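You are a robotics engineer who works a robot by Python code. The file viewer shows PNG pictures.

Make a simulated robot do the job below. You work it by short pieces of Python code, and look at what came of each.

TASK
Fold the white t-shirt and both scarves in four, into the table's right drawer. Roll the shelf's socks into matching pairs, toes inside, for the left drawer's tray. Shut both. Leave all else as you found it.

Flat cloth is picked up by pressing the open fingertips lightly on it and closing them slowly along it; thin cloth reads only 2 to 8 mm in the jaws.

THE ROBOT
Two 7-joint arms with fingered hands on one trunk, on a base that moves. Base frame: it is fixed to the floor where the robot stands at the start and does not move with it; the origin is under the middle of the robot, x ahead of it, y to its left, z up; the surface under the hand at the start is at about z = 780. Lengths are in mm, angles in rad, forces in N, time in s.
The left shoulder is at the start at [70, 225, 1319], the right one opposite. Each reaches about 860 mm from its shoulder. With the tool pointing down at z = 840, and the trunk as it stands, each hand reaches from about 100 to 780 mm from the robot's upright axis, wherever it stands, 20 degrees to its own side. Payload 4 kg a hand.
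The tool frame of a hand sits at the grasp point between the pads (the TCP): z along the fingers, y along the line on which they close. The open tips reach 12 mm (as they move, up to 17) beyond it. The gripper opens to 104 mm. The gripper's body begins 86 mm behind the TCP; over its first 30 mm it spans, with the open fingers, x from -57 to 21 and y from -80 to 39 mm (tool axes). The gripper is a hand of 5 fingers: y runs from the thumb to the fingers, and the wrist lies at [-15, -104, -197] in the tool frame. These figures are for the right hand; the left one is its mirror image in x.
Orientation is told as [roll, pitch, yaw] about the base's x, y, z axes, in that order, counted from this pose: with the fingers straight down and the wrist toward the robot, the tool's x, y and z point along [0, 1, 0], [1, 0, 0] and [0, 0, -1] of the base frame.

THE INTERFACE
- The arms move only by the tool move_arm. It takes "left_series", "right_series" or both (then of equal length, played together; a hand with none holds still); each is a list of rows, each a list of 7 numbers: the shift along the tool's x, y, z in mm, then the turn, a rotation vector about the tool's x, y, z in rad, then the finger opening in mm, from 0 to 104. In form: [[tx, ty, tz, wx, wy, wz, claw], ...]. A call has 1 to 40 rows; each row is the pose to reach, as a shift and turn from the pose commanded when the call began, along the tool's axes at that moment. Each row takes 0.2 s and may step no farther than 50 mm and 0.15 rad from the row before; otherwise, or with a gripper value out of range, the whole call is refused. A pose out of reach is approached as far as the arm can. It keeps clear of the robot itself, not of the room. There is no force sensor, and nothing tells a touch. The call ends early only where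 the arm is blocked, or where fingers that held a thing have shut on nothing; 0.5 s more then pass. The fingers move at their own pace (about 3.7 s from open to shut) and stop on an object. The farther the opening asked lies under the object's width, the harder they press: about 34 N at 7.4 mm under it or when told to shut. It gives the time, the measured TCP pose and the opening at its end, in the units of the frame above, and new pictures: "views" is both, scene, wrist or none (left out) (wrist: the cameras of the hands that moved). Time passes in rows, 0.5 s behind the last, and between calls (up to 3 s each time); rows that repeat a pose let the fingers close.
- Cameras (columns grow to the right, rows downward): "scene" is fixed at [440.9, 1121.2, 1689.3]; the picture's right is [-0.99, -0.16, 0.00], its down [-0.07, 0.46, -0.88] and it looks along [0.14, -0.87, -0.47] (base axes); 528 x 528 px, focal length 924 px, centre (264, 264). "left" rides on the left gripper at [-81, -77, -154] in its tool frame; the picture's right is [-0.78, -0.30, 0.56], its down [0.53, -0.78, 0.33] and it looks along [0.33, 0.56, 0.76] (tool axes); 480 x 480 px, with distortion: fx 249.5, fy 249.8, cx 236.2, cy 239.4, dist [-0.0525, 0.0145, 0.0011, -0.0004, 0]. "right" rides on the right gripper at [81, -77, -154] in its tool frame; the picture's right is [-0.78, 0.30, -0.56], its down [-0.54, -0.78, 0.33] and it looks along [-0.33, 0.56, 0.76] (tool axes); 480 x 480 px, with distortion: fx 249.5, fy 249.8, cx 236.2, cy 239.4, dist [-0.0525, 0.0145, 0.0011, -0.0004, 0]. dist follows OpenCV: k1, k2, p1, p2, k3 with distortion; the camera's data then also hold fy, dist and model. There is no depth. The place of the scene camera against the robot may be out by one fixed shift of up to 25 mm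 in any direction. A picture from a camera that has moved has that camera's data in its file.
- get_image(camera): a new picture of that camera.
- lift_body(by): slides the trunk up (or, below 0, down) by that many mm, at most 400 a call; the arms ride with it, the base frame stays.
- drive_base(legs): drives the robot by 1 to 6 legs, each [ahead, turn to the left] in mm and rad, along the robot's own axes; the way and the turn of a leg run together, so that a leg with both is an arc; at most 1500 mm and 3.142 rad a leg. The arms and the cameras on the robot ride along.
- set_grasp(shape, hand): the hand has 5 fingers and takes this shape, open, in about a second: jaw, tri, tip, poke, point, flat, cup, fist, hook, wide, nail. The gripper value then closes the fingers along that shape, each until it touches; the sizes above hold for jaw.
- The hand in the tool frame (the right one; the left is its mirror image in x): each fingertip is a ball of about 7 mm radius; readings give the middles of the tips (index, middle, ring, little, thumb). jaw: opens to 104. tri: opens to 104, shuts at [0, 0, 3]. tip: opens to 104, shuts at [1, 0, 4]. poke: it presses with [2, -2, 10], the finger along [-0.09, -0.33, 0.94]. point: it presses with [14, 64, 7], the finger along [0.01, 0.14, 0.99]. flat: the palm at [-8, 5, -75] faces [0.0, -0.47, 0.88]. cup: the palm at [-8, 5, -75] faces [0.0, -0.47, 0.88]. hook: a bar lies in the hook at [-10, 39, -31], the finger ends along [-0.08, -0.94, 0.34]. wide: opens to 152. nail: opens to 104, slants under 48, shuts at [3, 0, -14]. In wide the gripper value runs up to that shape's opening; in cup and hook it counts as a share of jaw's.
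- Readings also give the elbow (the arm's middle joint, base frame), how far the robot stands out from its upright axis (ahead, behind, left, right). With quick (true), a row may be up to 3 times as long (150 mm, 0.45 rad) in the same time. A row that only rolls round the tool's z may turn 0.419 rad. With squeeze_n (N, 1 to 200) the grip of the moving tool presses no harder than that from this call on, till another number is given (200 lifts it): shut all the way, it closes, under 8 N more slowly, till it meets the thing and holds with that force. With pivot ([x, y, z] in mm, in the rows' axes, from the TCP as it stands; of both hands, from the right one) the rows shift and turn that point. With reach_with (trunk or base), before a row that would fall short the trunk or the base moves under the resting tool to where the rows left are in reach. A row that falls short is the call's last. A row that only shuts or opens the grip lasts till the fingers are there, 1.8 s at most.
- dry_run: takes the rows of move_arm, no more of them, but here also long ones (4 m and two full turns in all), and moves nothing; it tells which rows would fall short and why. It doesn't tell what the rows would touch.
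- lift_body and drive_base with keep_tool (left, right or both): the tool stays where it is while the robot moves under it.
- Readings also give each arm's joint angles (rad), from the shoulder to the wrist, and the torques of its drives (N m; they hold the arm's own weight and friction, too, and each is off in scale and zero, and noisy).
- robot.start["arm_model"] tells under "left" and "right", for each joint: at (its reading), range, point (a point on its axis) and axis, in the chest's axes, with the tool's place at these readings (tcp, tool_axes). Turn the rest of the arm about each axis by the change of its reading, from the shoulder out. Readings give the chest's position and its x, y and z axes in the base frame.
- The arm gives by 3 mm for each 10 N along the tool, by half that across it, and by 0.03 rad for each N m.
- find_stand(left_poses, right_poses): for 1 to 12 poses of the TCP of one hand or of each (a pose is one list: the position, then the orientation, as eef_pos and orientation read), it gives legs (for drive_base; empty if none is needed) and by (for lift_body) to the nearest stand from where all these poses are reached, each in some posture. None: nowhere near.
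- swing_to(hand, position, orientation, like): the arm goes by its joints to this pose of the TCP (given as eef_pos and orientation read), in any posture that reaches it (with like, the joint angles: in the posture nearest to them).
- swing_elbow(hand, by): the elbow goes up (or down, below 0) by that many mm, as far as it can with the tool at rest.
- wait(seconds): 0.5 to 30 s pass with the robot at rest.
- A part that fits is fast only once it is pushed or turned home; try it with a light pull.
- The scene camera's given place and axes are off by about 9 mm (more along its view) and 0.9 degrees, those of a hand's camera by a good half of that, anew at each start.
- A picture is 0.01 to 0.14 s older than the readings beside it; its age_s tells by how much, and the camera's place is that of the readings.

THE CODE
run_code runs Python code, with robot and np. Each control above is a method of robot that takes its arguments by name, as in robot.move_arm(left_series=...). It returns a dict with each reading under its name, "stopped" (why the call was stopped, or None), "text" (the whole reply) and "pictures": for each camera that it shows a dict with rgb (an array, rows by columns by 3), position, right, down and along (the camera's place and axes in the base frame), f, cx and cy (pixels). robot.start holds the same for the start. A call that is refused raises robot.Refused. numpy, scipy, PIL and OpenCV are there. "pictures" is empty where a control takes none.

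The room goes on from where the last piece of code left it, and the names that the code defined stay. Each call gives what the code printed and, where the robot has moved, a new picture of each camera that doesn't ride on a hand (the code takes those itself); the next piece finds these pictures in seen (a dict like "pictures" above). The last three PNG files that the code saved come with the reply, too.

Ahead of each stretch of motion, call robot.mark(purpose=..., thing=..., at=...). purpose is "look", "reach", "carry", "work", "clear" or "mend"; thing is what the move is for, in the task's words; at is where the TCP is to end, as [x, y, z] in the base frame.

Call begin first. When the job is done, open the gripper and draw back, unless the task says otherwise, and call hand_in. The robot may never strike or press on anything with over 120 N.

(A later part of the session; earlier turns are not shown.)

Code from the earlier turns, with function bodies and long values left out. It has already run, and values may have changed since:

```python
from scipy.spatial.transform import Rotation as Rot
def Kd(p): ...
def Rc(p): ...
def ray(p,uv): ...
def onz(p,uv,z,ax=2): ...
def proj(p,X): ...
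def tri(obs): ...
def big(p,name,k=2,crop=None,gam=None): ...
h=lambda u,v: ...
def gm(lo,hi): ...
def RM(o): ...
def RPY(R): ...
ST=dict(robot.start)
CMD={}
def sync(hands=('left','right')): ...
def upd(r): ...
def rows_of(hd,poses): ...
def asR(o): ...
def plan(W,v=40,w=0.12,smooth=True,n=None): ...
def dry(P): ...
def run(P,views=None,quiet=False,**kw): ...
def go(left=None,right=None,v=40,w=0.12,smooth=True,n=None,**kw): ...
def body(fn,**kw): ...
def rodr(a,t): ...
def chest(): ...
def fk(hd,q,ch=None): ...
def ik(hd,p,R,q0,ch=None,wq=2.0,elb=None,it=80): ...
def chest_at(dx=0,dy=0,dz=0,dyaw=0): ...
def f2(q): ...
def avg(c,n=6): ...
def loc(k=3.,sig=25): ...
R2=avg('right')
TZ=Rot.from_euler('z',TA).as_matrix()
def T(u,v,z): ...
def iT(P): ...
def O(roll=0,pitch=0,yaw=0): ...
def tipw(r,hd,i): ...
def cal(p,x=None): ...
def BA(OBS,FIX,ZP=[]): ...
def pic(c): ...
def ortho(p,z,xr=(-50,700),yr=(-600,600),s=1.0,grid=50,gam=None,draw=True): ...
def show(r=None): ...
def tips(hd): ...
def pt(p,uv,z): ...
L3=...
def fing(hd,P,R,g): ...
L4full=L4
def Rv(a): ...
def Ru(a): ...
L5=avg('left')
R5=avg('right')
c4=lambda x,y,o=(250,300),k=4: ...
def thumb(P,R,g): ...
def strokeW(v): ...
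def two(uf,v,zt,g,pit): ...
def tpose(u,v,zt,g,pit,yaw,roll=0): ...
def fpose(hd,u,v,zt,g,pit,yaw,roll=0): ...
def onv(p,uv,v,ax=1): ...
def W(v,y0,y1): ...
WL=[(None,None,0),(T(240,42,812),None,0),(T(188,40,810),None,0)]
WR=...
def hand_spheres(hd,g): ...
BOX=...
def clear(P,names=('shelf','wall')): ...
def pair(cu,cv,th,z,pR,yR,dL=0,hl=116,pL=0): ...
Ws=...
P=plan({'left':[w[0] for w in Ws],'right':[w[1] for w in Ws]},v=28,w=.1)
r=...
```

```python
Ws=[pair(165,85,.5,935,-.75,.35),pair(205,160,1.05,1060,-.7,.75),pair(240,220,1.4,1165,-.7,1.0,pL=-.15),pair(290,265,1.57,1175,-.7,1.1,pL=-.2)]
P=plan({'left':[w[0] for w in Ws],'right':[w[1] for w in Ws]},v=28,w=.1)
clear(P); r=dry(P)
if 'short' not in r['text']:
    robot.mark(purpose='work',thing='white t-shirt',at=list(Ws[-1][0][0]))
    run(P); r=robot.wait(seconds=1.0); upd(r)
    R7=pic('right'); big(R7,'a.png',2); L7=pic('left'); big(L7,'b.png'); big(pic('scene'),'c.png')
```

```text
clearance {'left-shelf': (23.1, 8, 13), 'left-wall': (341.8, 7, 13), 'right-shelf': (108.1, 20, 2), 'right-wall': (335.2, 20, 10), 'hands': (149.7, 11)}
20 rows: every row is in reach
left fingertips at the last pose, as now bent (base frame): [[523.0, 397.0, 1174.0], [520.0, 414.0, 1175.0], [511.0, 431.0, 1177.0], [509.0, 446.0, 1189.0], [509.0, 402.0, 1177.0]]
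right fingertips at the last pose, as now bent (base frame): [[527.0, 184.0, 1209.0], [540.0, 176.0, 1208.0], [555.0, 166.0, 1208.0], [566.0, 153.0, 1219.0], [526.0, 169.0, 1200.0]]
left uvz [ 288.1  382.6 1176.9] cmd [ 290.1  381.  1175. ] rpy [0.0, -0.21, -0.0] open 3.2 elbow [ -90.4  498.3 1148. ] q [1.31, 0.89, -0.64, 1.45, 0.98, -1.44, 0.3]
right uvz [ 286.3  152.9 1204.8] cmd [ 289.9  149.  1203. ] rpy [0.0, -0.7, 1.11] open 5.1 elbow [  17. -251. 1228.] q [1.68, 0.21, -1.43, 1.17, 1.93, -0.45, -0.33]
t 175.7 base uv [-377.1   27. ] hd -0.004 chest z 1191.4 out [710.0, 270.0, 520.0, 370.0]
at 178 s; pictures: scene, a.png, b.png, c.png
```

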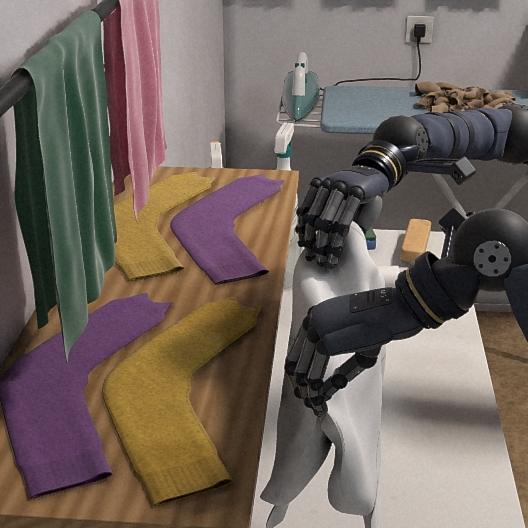

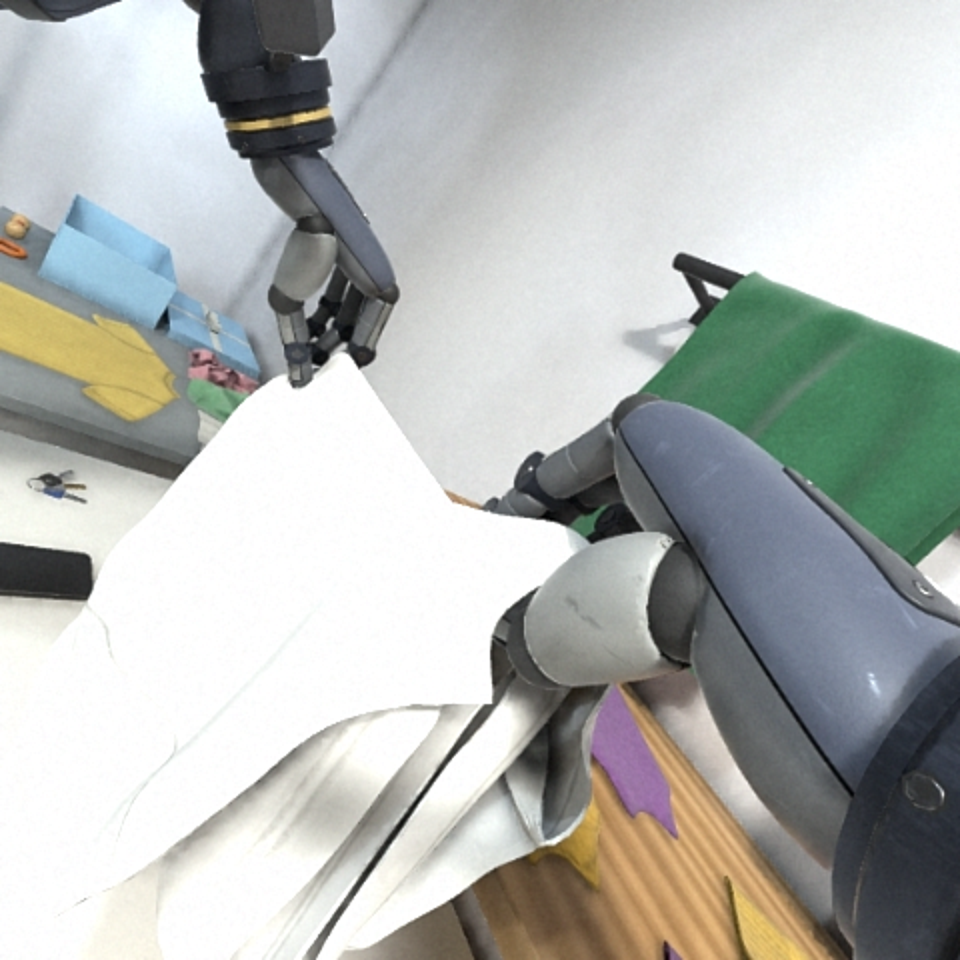

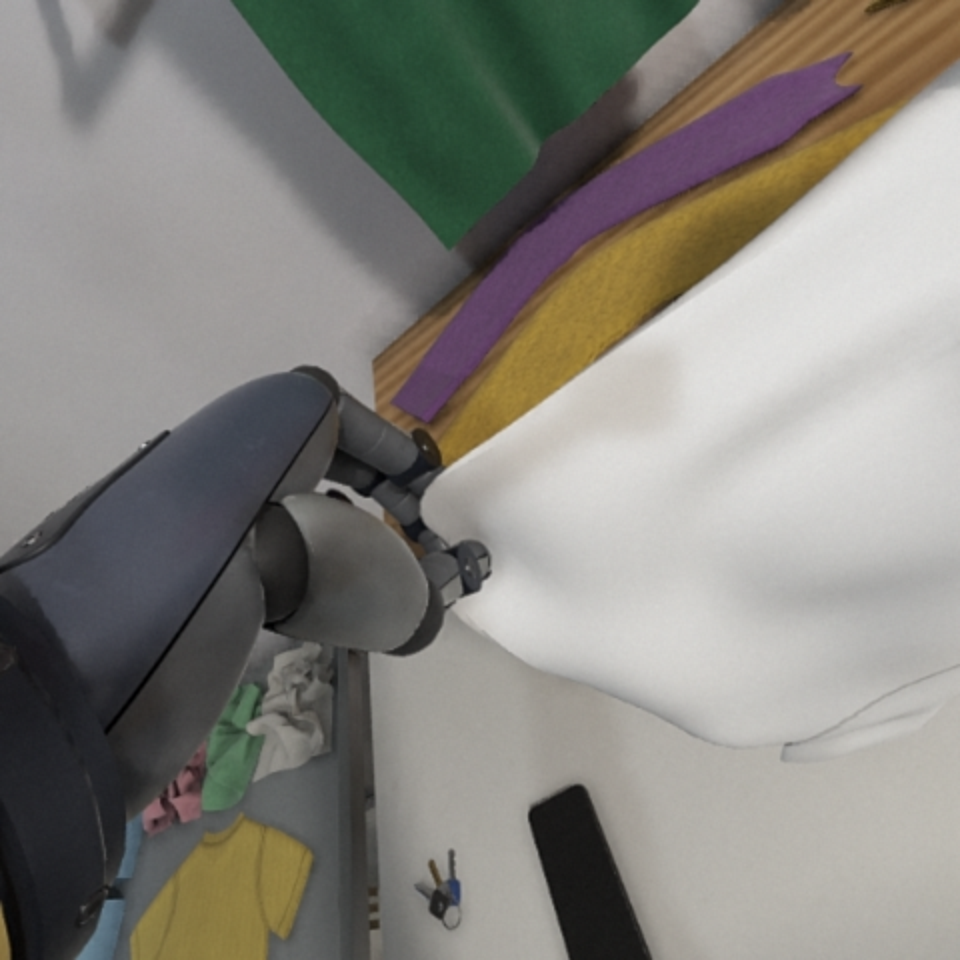

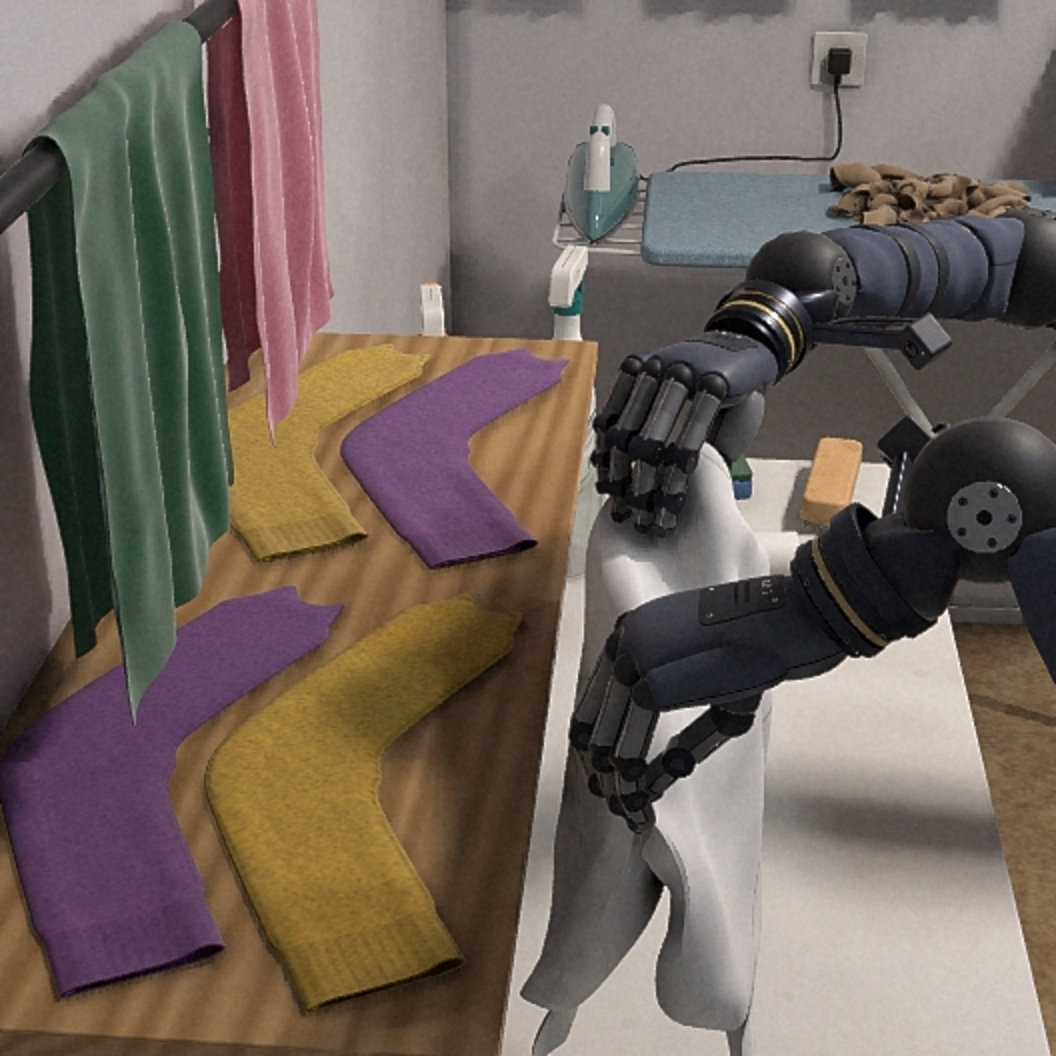

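```python
WL=[(T(275,381,1120),O(0,-.2,0),0),(T(190,381,1030),O(0,-.3,0),0),(T(85,381,915),O(0,-.5,0),0),(T(15,381,830),O(0,-.7,0),0),(T(-8,381,797),O(0,-.8,0),0)]
WR=[(T(272,149,1148),O(0,-.7,1.15),0),(T(182,149,1056),Rv(-.1)@O(0,-.7,1.2),0),(T(70,149,936),Rv(-.3)@O(0,-.8,1.3),0),(T(-5,149,845),Rv(-.5)@O(0,-.85,1.4),0),(T(-30,149,805),Rv(-.6)@O(0,-.9,1.4),0)]
P=plan({'left':WL,'right':WR},v=[25,30,32,28,18],w=.1)
clear(P,('shelf','table')); r=dry(P)
if 'short' not in r['text']:
    robot.mark(purpose='carry',thing='white t-shirt',at=list(WL[-1][0]))
    run(P)
    R7=pic('right'); big(R7,'a.png',2); L7=pic('left'); big(L7,'b.png'); big(pic('scene'),'c.png')
```

```text
clearance {'left-shelf': (66.4, 2, 1), 'left-table': (6.6, 19, 4), 'right-shelf': (66.7, 3, 3), 'right-table': (23.5, 19, 4), 'hands': (152.5, 6)}
19 rows: every row is in reach
left fingertips at the last pose, as now bent (base frame): [[227.0, 374.0, 804.0], [222.0, 390.0, 802.0], [213.0, 408.0, 799.0], [205.0, 422.0, 810.0], [213.0, 379.0, 798.0]]
right fingertips at the last pose, as now bent (base frame): [[202.0, 158.0, 809.0], [214.0, 154.0, 817.0], [230.0, 149.0, 826.0], [236.0, 137.0, 840.0], [211.0, 145.0, 799.0]]
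left uvz [ -8.5 380.3 799.2] cmd [ -8. 381. 797.] rpy [-0.0, -0.81, 0.0] open 3.0 elbow [-305.5  570.8 1105. ] q [-0.1, 1.37, -1.19, 1.98, -1.4, -1.21, 2.52]
right uvz [-31.1 149.7 806.1] cmd [-30. 149. 805.] rpy [-0.91, -0.78, 2.1] open 4.6 elbow [-154.7 -333.2  927. ] q [0.53, 0.48, -1.51, 1.68, 0.29, 0.35, -0.32]
t 182.3 base uv [-377.   27.] hd -0.004 chest z 1190.1 out [390.0, 270.0, 590.0, 440.0]
at 183 s; pictures: scene, a.png, b.png, c.png
```

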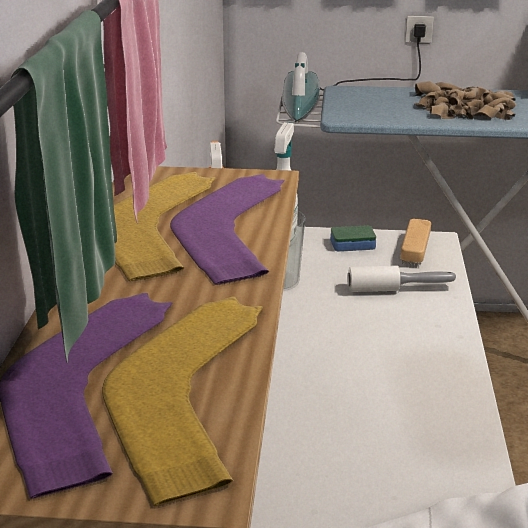

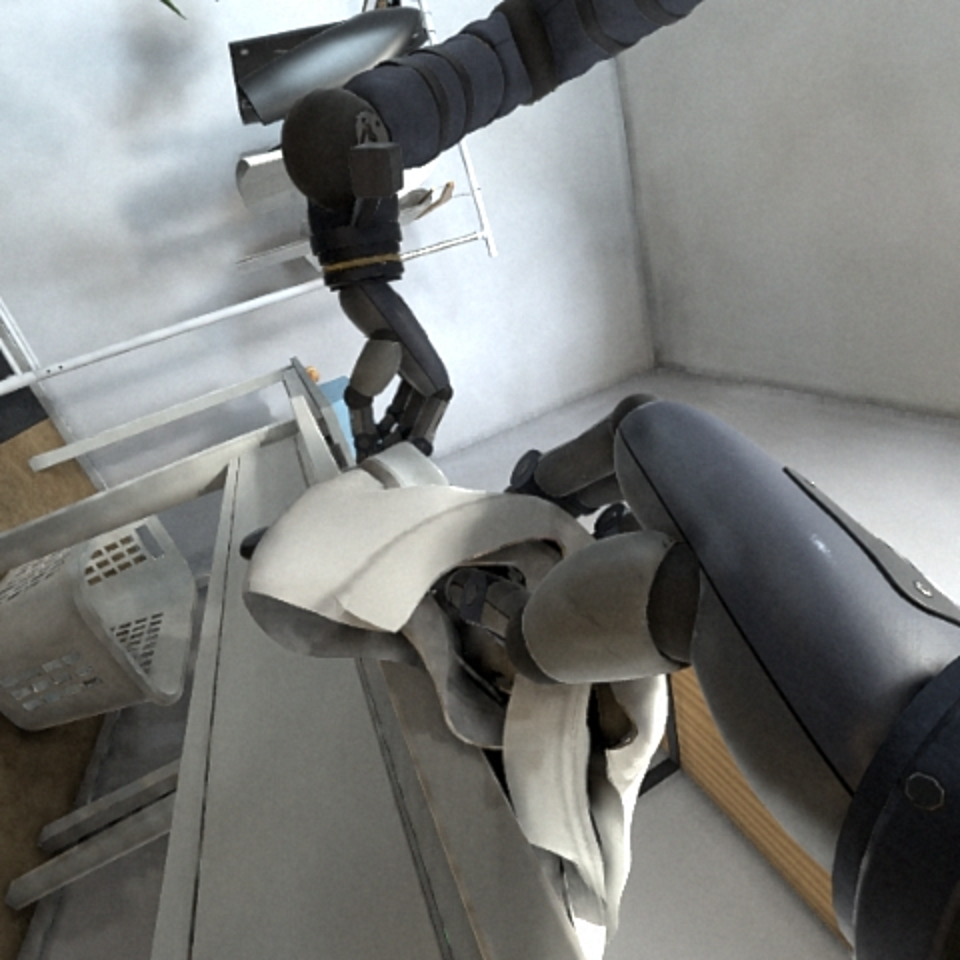

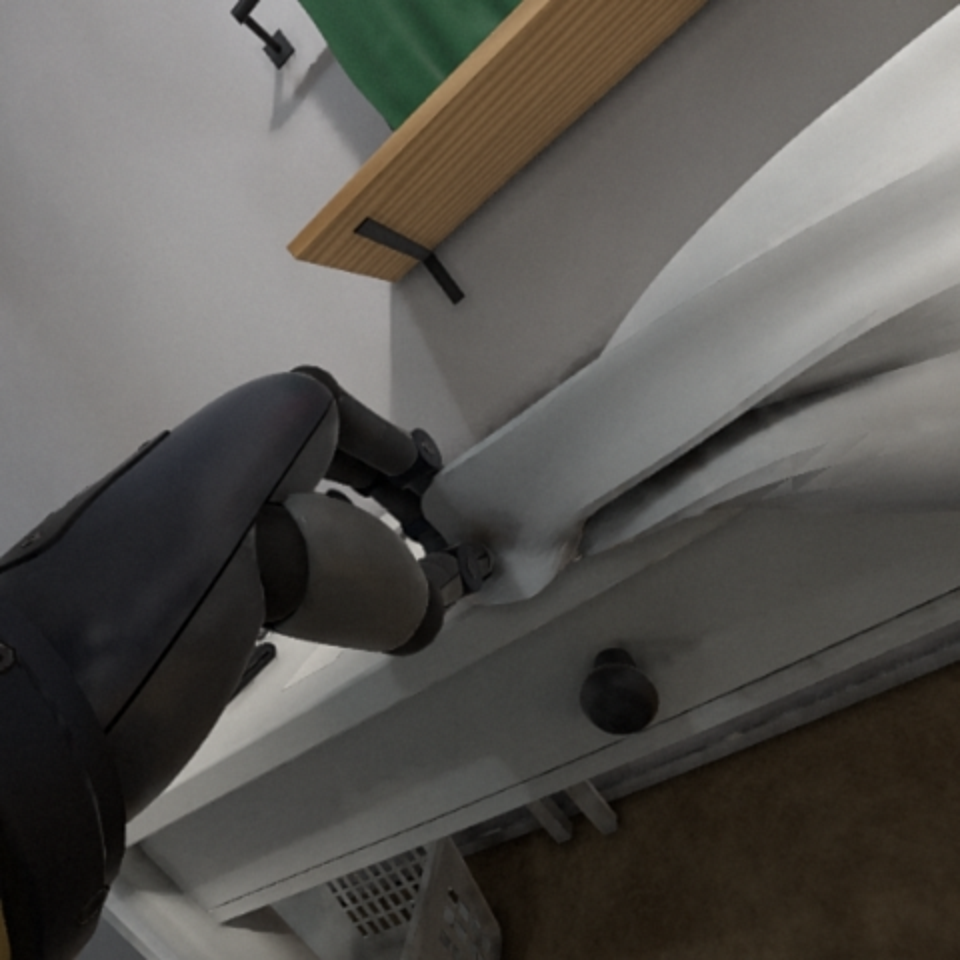

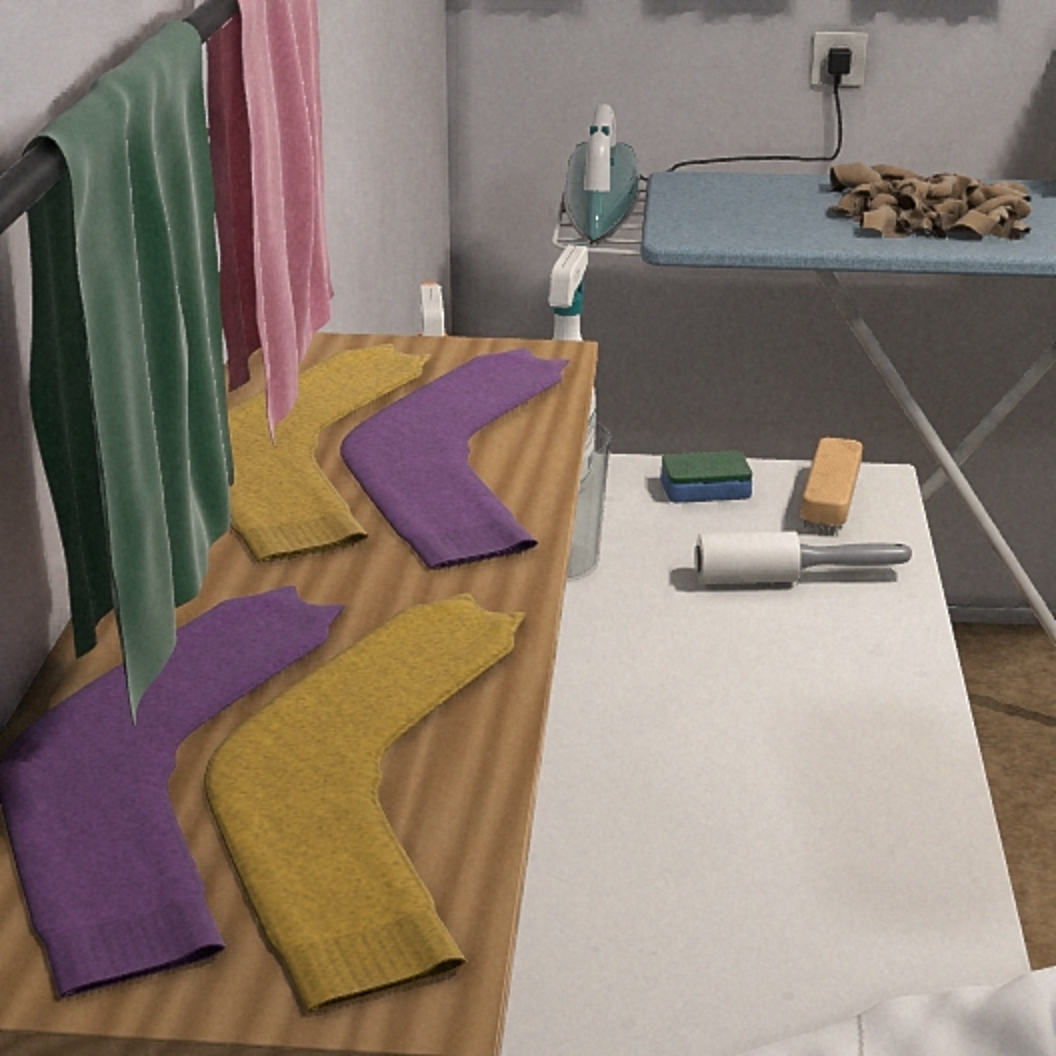

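```python
Rr=CMD['right'][1]
WR=[(T(-6,149,812),None,0),(T(-6,146,816),None,22),(T(-15,85,835),Rv(-.4)@O(0,-.9,1.4),26),(T(-60,0,880),O(0,-.7,.7),50)]
WL=[(T(4,381,806),None,0)]+[(None,None,0)]*3
P=plan({'left':WL,'right':WR},v=[15,15,20,35],n=[2,5,3,4],smooth=False)
clear(P,('table',)); r=dry(P)
if 'short' not in r['text']:
    robot.mark(purpose='clear',thing='white t-shirt',at=list(WR[-1][0]))
    run(P)
    R7=avg('right'); big(R7,'a.png',2); L7=avg('left'); big(L7,'b.png')
```

```text
clearance {'left-table': (6.7, 1, 4), 'right-table': (13.3, 7, 4), 'hands': (162.8, 1)}
19 rows: every row is in reach
left fingertips at the last pose, as now bent (base frame): [[239.0, 375.0, 813.0], [233.0, 391.0, 811.0], [225.0, 409.0, 809.0], [217.0, 423.0, 819.0], [224.0, 380.0, 807.0]]
right fingertips at the last pose, as now bent (base frame): [[195.0, 9.0, 886.0], [204.0, -4.0, 885.0], [213.0, -21.0, 885.0], [219.0, -36.0, 895.0], [186.0, -3.0, 877.0]]
left uvz [  2.5 381.8 806.9] cmd [  4. 381. 806.] rpy [-0.0, -0.8, 0.0] open 3.0 elbow [-303.4  572.7 1110. ] q [-0.08, 1.39, -1.17, 2.0, -1.37, -1.18, 2.51]
right uvz [-61.2   1.  880.6] cmd [-60.  -0. 880.] rpy [-0.0, -0.7, 0.7] open 48.6 elbow [-469.1 -286.2  913. ] q [-0.58, 0.3, -0.5, 2.45, 0.22, -0.49, -0.3]
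t 188.0 base uv [-377.1   27. ] hd -0.004 chest z 1190.0 out [400.0, 270.0, 590.0, 400.0]
at 189 s; pictures: scene, a.png, b.png
```

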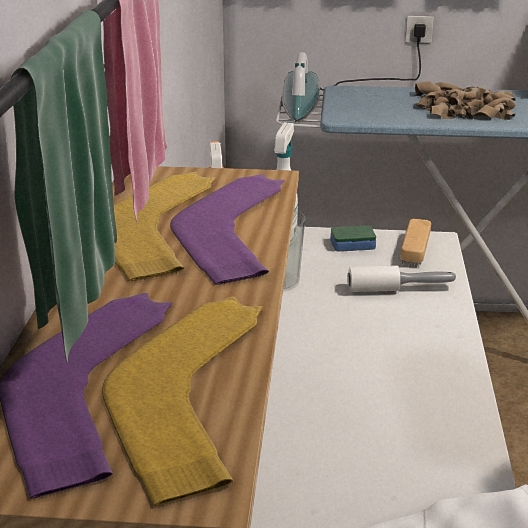

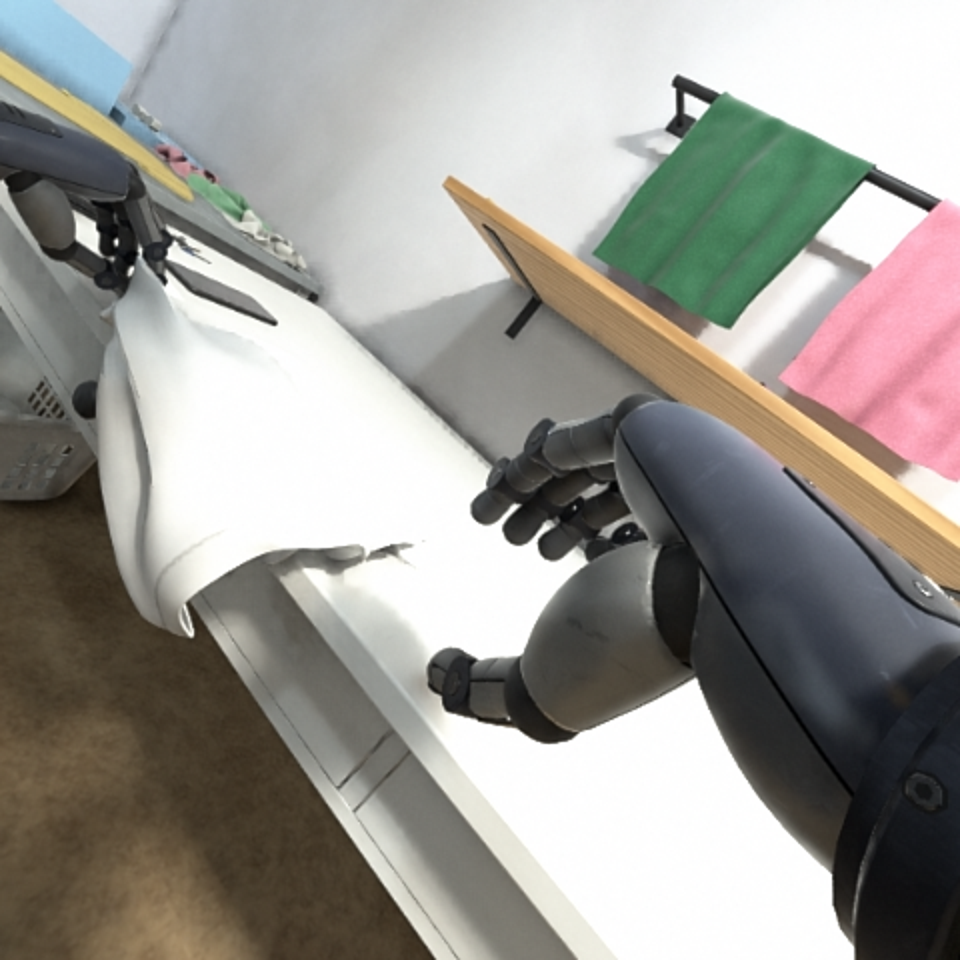

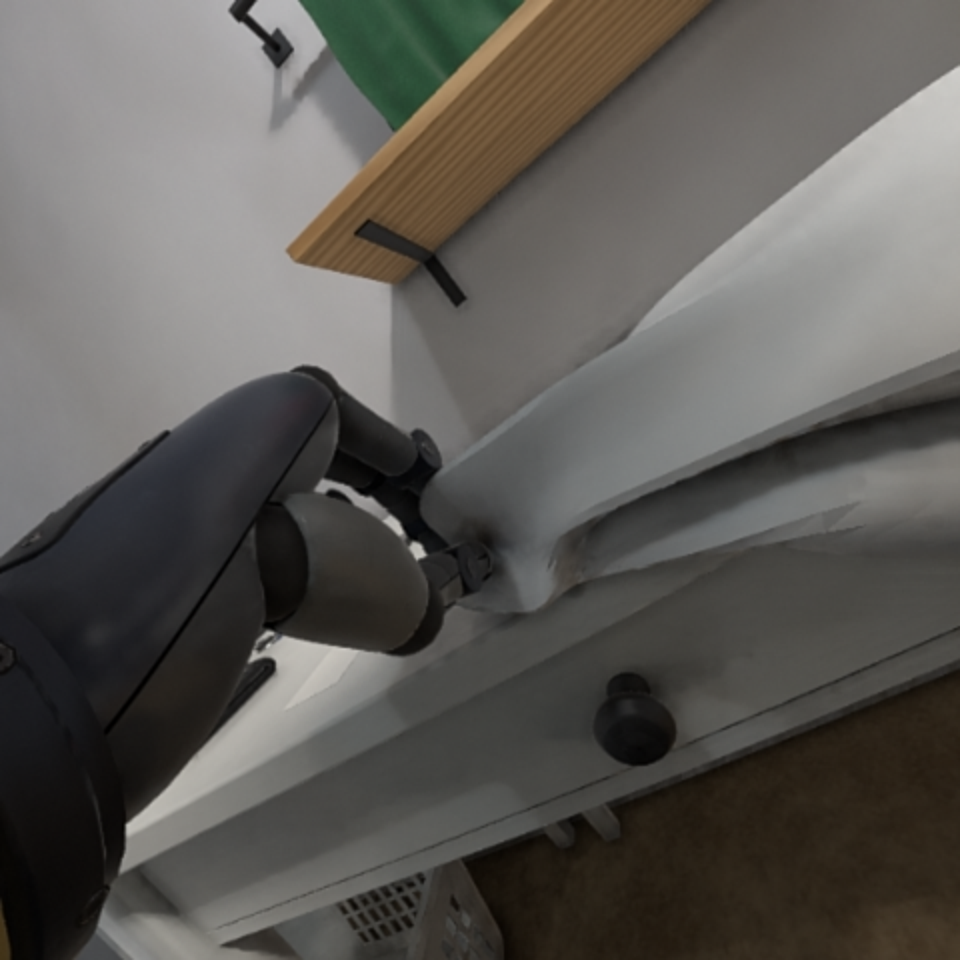

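```python
def Rknob(hd,down=.35,yaw=0):
    R=np.array([[0,0,1],[0,-1,0],[1,0,0.]]).T if hd=='right' else np.array([[0,0,-1],[0,1,0],[1,0,0.]]).T
    return TZ@Rot.from_euler('z',yaw).as_matrix()@Rot.from_euler('y',down).as_matrix()@R
print(np.linalg.det(Rknob('right')),np.linalg.det(Rknob('left')))
robot.mark(purpose='reach',thing='right drawer',at=list(T(-60,-386,730)))
r=body('drive_base',legs=[[-255,-0.16]],keep_tool='left')
CMD['left'][2]=0
P=plan({'right':[(T(-200,-230,830),O(-.5,-.9,0),55),(T(-75,-386,737),Rknob('right'),55)]},v=40,w=.13)
clear(P,('table',)); r=dry(P)
```

```text
0.9999999999999994 0.9999999999999994
left uvz [  4.6 380.3 806.6] cmd [  4.6 380.3 806.6] rpy [0.01, -0.8, -0.01] open 3.2 elbow [-421.4  537.5 1045. ] q [0.28, 1.14, -0.98, 1.56, -1.1, -0.72, 2.41]
right uvz [-321.5  -28.5  880.4] cmd [-321.5  -28.5  880.4] rpy [0.0, -0.7, 0.54] open 48.6 elbow [-770.1 -248.2  914. ] q [-0.58, 0.3, -0.5, 2.45, 0.23, -0.48, -0.29]
t 194.2 base uv [-627.3   50.9] hd -0.166 chest z 1190.7 out [590.0, 270.0, 560.0, 410.0]
clearance {'right-table': (62.5, 21, 0)}
21 rows: every row is in reach
right fingertips at the last pose, as now bent (base frame): [[215.0, -422.0, 744.0], [209.0, -422.0, 728.0], [199.0, -424.0, 713.0], [183.0, -427.0, 703.0], [206.0, -357.0, 738.0]]
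at 194 s; pictures: scene
```

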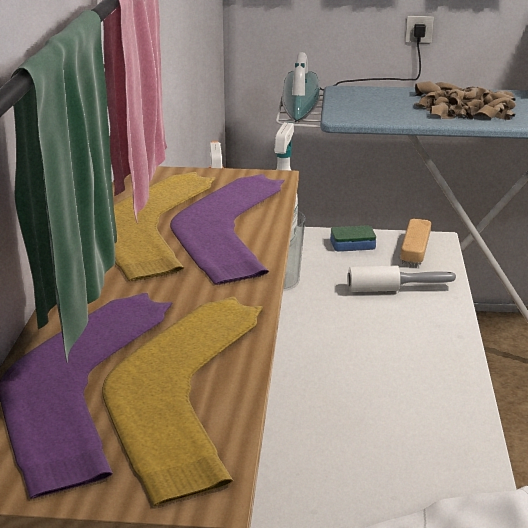

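```python
print(Rot.from_matrix(CMD['right'][1].T@Rknob('right')).magnitude())
P=plan({'right':[(T(-70,-386,735),Rknob('right'),55)]},v=40,w=.135)
clear(P,('table',)); r=dry(P)
if 'short' not in r['text']:
    run(P); R8=avg('right'); big(R8,'a.png',2)
```

```text
1.9725501371958232
clearance {'right-table': (58.1, 15, 0)}
15 rows: every row is in reach
right fingertips at the last pose, as now bent (base frame): [[219.0, -422.0, 742.0], [214.0, -422.0, 726.0], [204.0, -424.0, 711.0], [188.0, -427.0, 701.0], [211.0, -357.0, 736.0]]
left uvz [  3.7 381.3 806.4] cmd [  4.6 380.3 806.6] rpy [0.0, -0.8, -0.0] open 3.2 elbow [-422.4  537.6 1045. ] q [0.28, 1.14, -0.99, 1.56, -1.1, -0.73, 2.41]
right uvz [ -69.4 -384.   737.2] cmd [ -70. -386.  735.] rpy [1.22, 0.0, -1.57] open 54.0 elbow [-557.9 -254.4  868. ] q [0.09, 0.2, -0.21, 1.34, 1.99, 0.66, -0.29]
t 199.1 base uv [-627.3   50.9] hd -0.166 chest z 1190.9 out [650.0, 270.0, 560.0, 410.0]
at 199 s; pictures: scene, a.png
```

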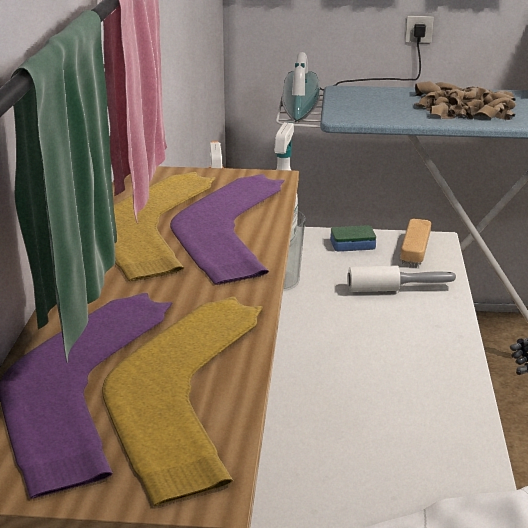

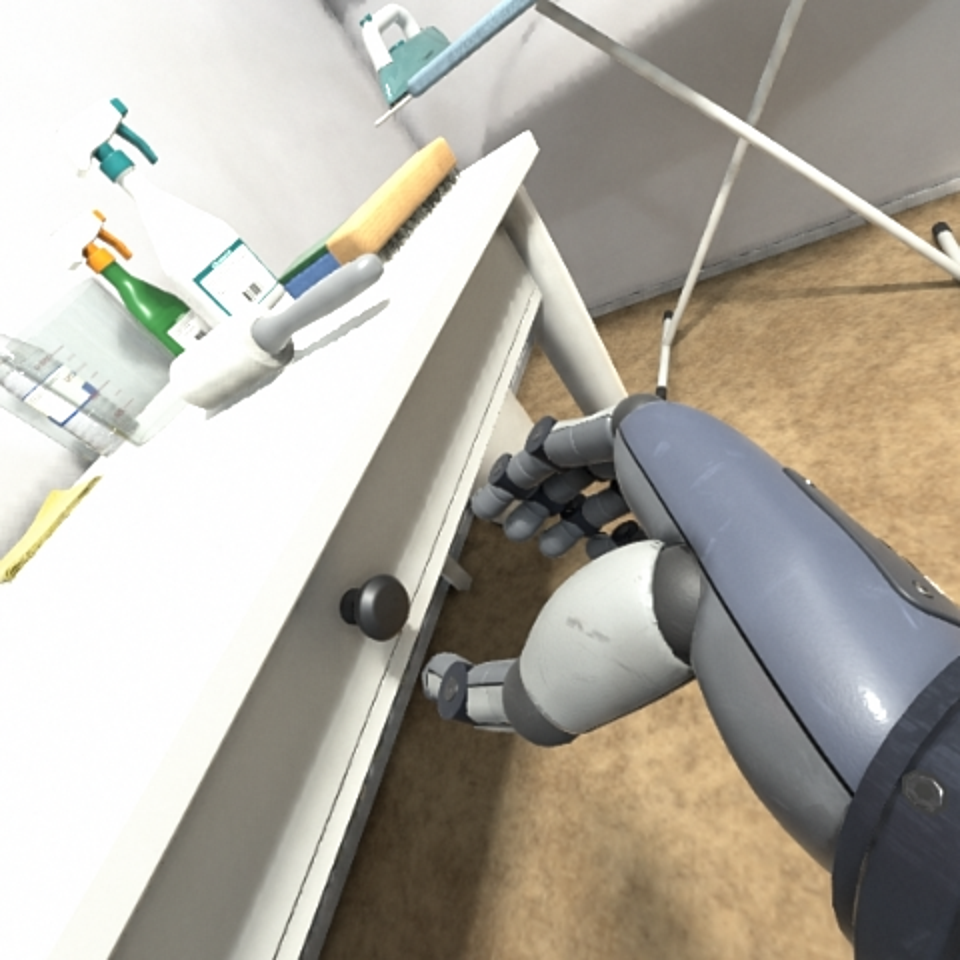

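```python
X,e=tri([(R5,h(506,931)),(cal(R2),h(530,911)),(R8,h(382,607))]); print(iT(X),e)
KR=iT(X)
print('stem foot',onv(R8,h(351,607),KR[1]),pt(R8,h(351,607),KR[2]))
d=np.linalg.norm(X-R8['position']); print('dia',33/2*d/249.5*2/1.03)
XL,e=tri([(L5,h(502,786)),(L4full,h(409,745)),(L3,h(566,788)),(L7,h(635,727))]); print(iT(XL),e)
print('gap bottom',onv(R8,h(380,680),36,0),onv(R8,h(275,955),36,0),onv(R8,h(533,290),36,0),'apron bottom',onv(R8,h(400,685),36,0))
print('top edge',pt(R8,h(300,530),780),'lower',onv(R8,h(310,575),0,0))
```

```text
[  14.6 -388.6  708.7] [2.0, 1.1, 2.9]
stem foot [  43.4 -388.6  702.4] [  34.7 -385.6  708.7]
dia 34.54728804800636
[  9.1 370.9 706.2] [0.8, 1.4, 1.6, 1.4]
gap bottom [  36.  -361.3  668.6] [  36.  -239.3  666.5] [  36.  -745.6  670.8] apron bottom [  36.  -364.6  652.6]
top edge [ -10.6 -383.8  780. ] lower [   0.  -375.   760.2]
at 199 s; pictures: none, as the robot has not moved
```

```python
robot.mark(purpose='reach',thing='right drawer',at=list(T(17,-388,708)))
go(right=[(T(-25,-388,716),None,48),(T(17,-388,708),None,46),(None,None,0),(None,None,0)],v=[25,12,10,10],n=[2,4,7,2],smooth=False,squeeze_n=30)
print(tips('right'))
R8=avg('right'); big(R8,'a.png',4,crop=(150,200,330,380))
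if ST['right_opening']>8:
    P=plan({'right':[(T(5,-388,708),None,0),(T(-250,-388,708),None,0)]},v=[6,22])
    r=dry(P)
    if 'short' not in r['text']:
        robot.mark(purpose='work',thing='right drawer',at=list(T(-250,-388,708)))
        run(P); R8=avg('right'); big(R8,'b.png',2)
```

```text
left uvz [  3.8 381.8 806.5] cmd [  4.6 380.3 806.6] rpy [0.0, -0.8, -0.0] open 3.2 elbow [-422.3  538.6 1045. ] q [0.28, 1.14, -0.99, 1.56, -1.1, -0.72, 2.41]
right uvz [  18.7 -385.4  710. ] cmd [  17. -388.  708.] rpy [1.22, 0.0, -1.57] open 26.8 elbow [-448.4 -251.7  901. ] q [0.44, 0.14, -0.34, 0.78, 1.78, 0.63, 0.06]
t 203.6 base uv [-627.3   50.9] hd -0.166 chest z 1191.0 out [730.0, 270.0, 560.0, 390.0]
[[  24.  -407.7  715.8]
 [  18.5 -410.5  698.8]
 [   8.  -402.6  683.9]
 [  -7.9 -405.9  674.1]
 [  20.4 -369.7  709.1]]
14 rows: every row is in reach
right fingertips at the last pose, as now bent (base frame): [[39.0, -428.0, 716.0], [34.0, -431.0, 699.0], [24.0, -424.0, 684.0], [8.0, -428.0, 674.0], [33.0, -390.0, 710.0]]
left uvz [  3.2 381.3 806.9] cmd [  4.6 380.3 806.6] rpy [0.0, -0.8, -0.0] open 3.2 elbow [-422.3  538.6 1045. ] q [0.28, 1.14, -0.98, 1.56, -1.1, -0.73, 2.41]
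right uvz [-249.1 -387.4  710.3] cmd [-250. -388.  708.] rpy [1.22, -0.0, -1.57] open 25.3 elbow [-717.6 -283.3  897. ] q [-0.4, 0.37, -0.2, 1.67, 1.83, 0.73, 0.02]
t 206.8 base uv [-627.3   50.9] hd -0.166 chest z 1190.9 out [590.0, 270.0, 560.0, 430.0]
at 207 s; pictures: scene, a.png, b.png
```

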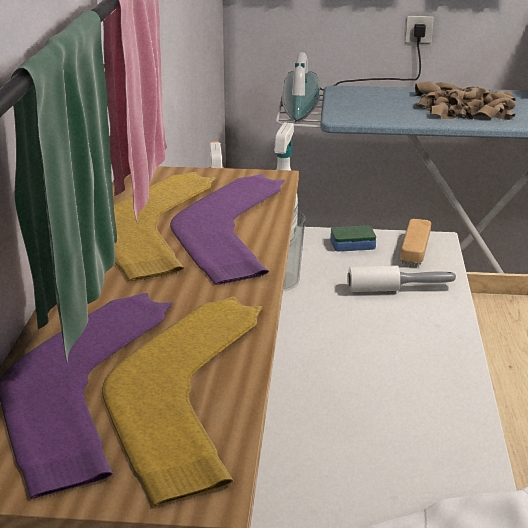

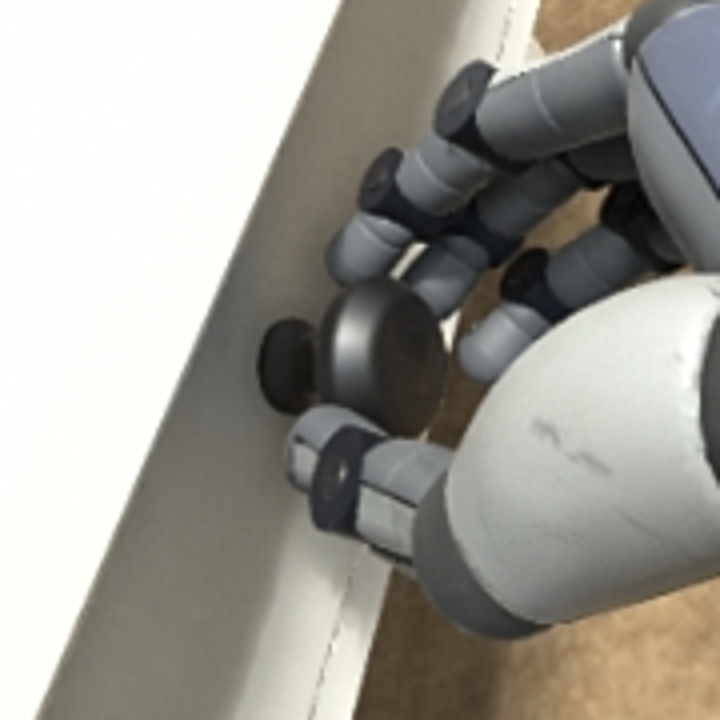

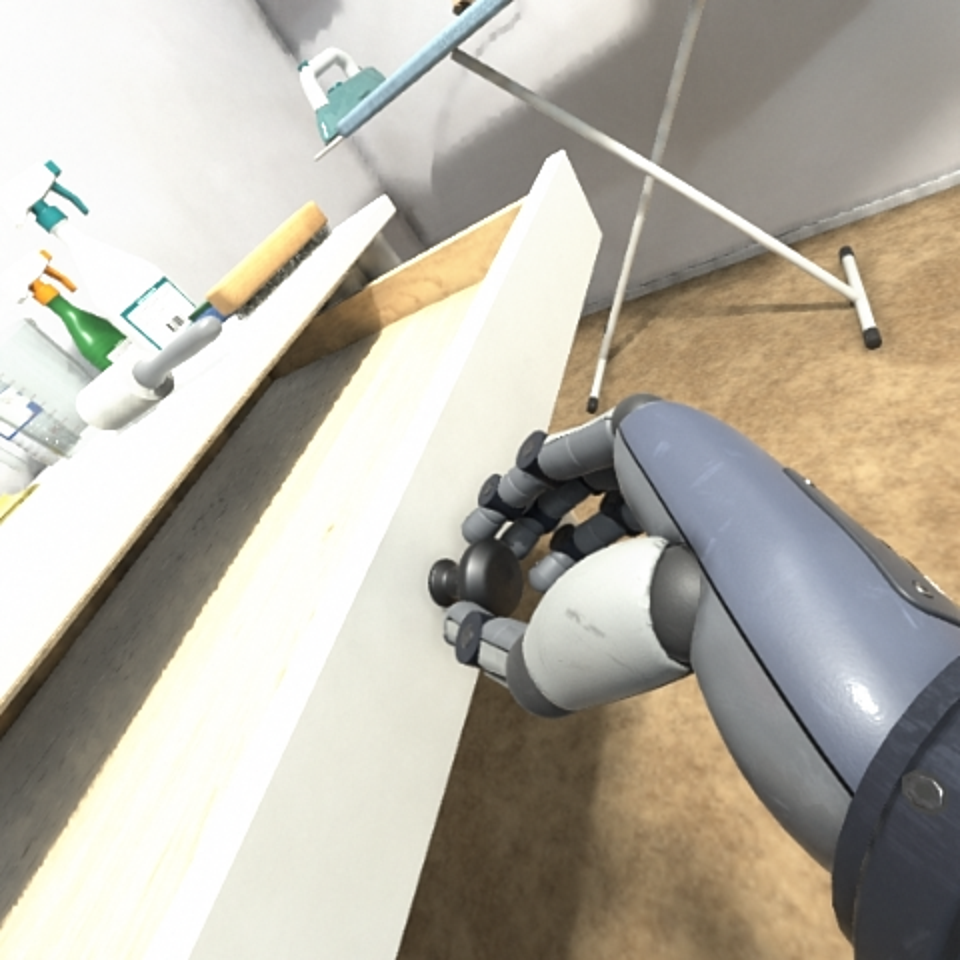

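```python
big(R8,'a.png',5,crop=(0,60,310,400),gam=lambda im:(255*(im/255.)**.6).astype(np.uint8))
for z in(668,675,682): print(z,[pt(R8,h(*xy),z) for xy in((272,378),(0,738),(482,283),(380,330))])
print('front top',[onv(R8,h(*xy),-231,0) for xy in((563,150),(602,235),(400,575),(232,958),(398,958))])
print('side top',[onv(R8,h(*xy),-742) for xy in((520,203),(370,280),(325,310))])
```

```text
668 [array([ 325.2, -774.5,  668. ]), array([ 312.4, -241.8,  668. ]), array([ -90.3, -763.6,  668. ]), array([  67.6, -763.6,  668. ])]
675 [array([ 297.3, -755.9,  675. ]), array([ 285.1, -244.7,  675. ]), array([-101.4, -745.4,  675. ]), array([  50.1, -745.4,  675. ])]
682 [array([ 269.4, -737.2,  682. ]), array([ 257.7, -247.5,  682. ]), array([-112.5, -727.2,  682. ]), array([  32.6, -727.3,  682. ])]
front top [array([-231. , -734.5,  747.9]), array([-231. , -735.6,  674. ]), array([-231. , -379.4,  730. ]), array([-231. , -268.8,  731.6]), array([-231. , -271.7,  666.9])]
side top [array([-177.5, -742. ,  726.5]), array([  11. , -742. ,  730.9]), array([  95.6, -742. ,  726.5])]
at 207 s; pictures: a.png
```

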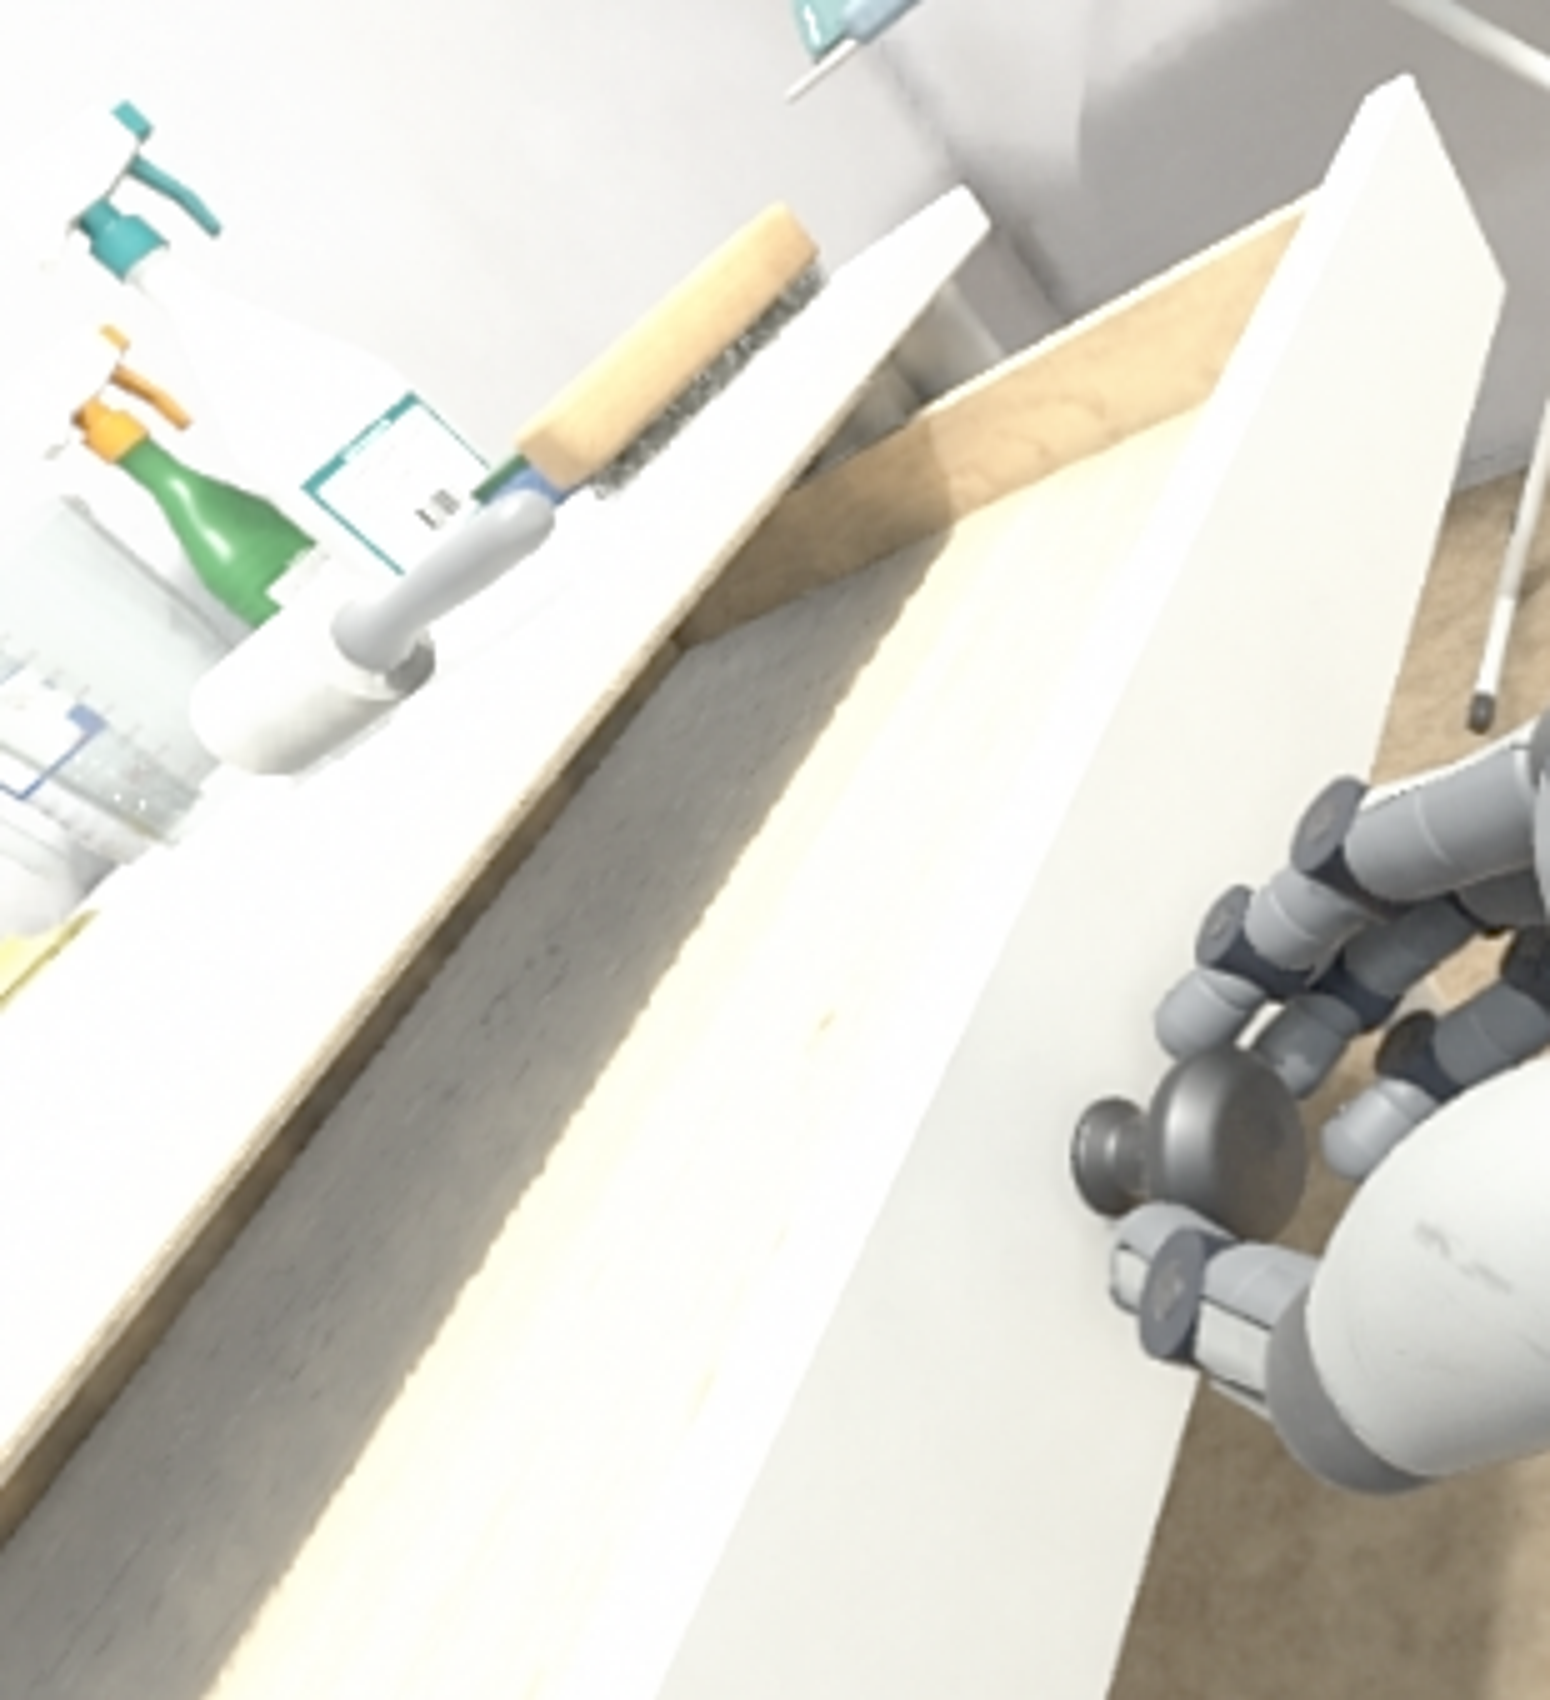

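```python
for u in(-310,-335,-358,-378):
    r=go(right=[(T(u,-388,708),None,0)],v=12,quiet=True)
    e=iT(ST['right_eef_pos'])[0]-u; print(u,round(e,1),ST['right_opening'],ST['right_joint torques'],r['stopped'])
    if e>4 or r['stopped'] or ST['right_opening']<15: break
show(); R8=avg('right'); big(R8,'b.png',2)
```

```text
-310 3.4 25.1 [-5.1, 2.8, 2.59, 1.37, -0.63, 0.98, -0.16] None
-335 3.1 25.1 [-6.95, 2.5, 3.32, 1.49, -0.53, 1.04, -0.14] None
-358 3.2 25.1 [-7.76, 2.46, 3.1, 0.88, -0.58, 1.03, -0.12] None
-378 2.8 25.1 [-7.91, 2.98, 3.0, 0.59, -0.49, 1.11, -0.12] None
left uvz [  4.  381.6 806.8] cmd [  4.6 380.3 806.6] rpy [0.01, -0.8, -0.01] open 3.2 elbow [-422.3  538.6 1045. ] q [0.28, 1.14, -0.98, 1.56, -1.1, -0.72, 2.41]
right uvz [-375.2 -388.4  710.3] cmd [-378. -388.  708.] rpy [1.22, -0.0, -1.57] open 25.1 elbow [-806.7 -294.6  958. ] q [-0.75, 0.45, -0.17, 1.8, 1.6, 0.81, 0.35]
t 211.0 base uv [-627.2   50.9] hd -0.166 chest z 1190.8 out [590.0, 270.0, 560.0, 460.0]
at 211 s; pictures: scene, b.png
```

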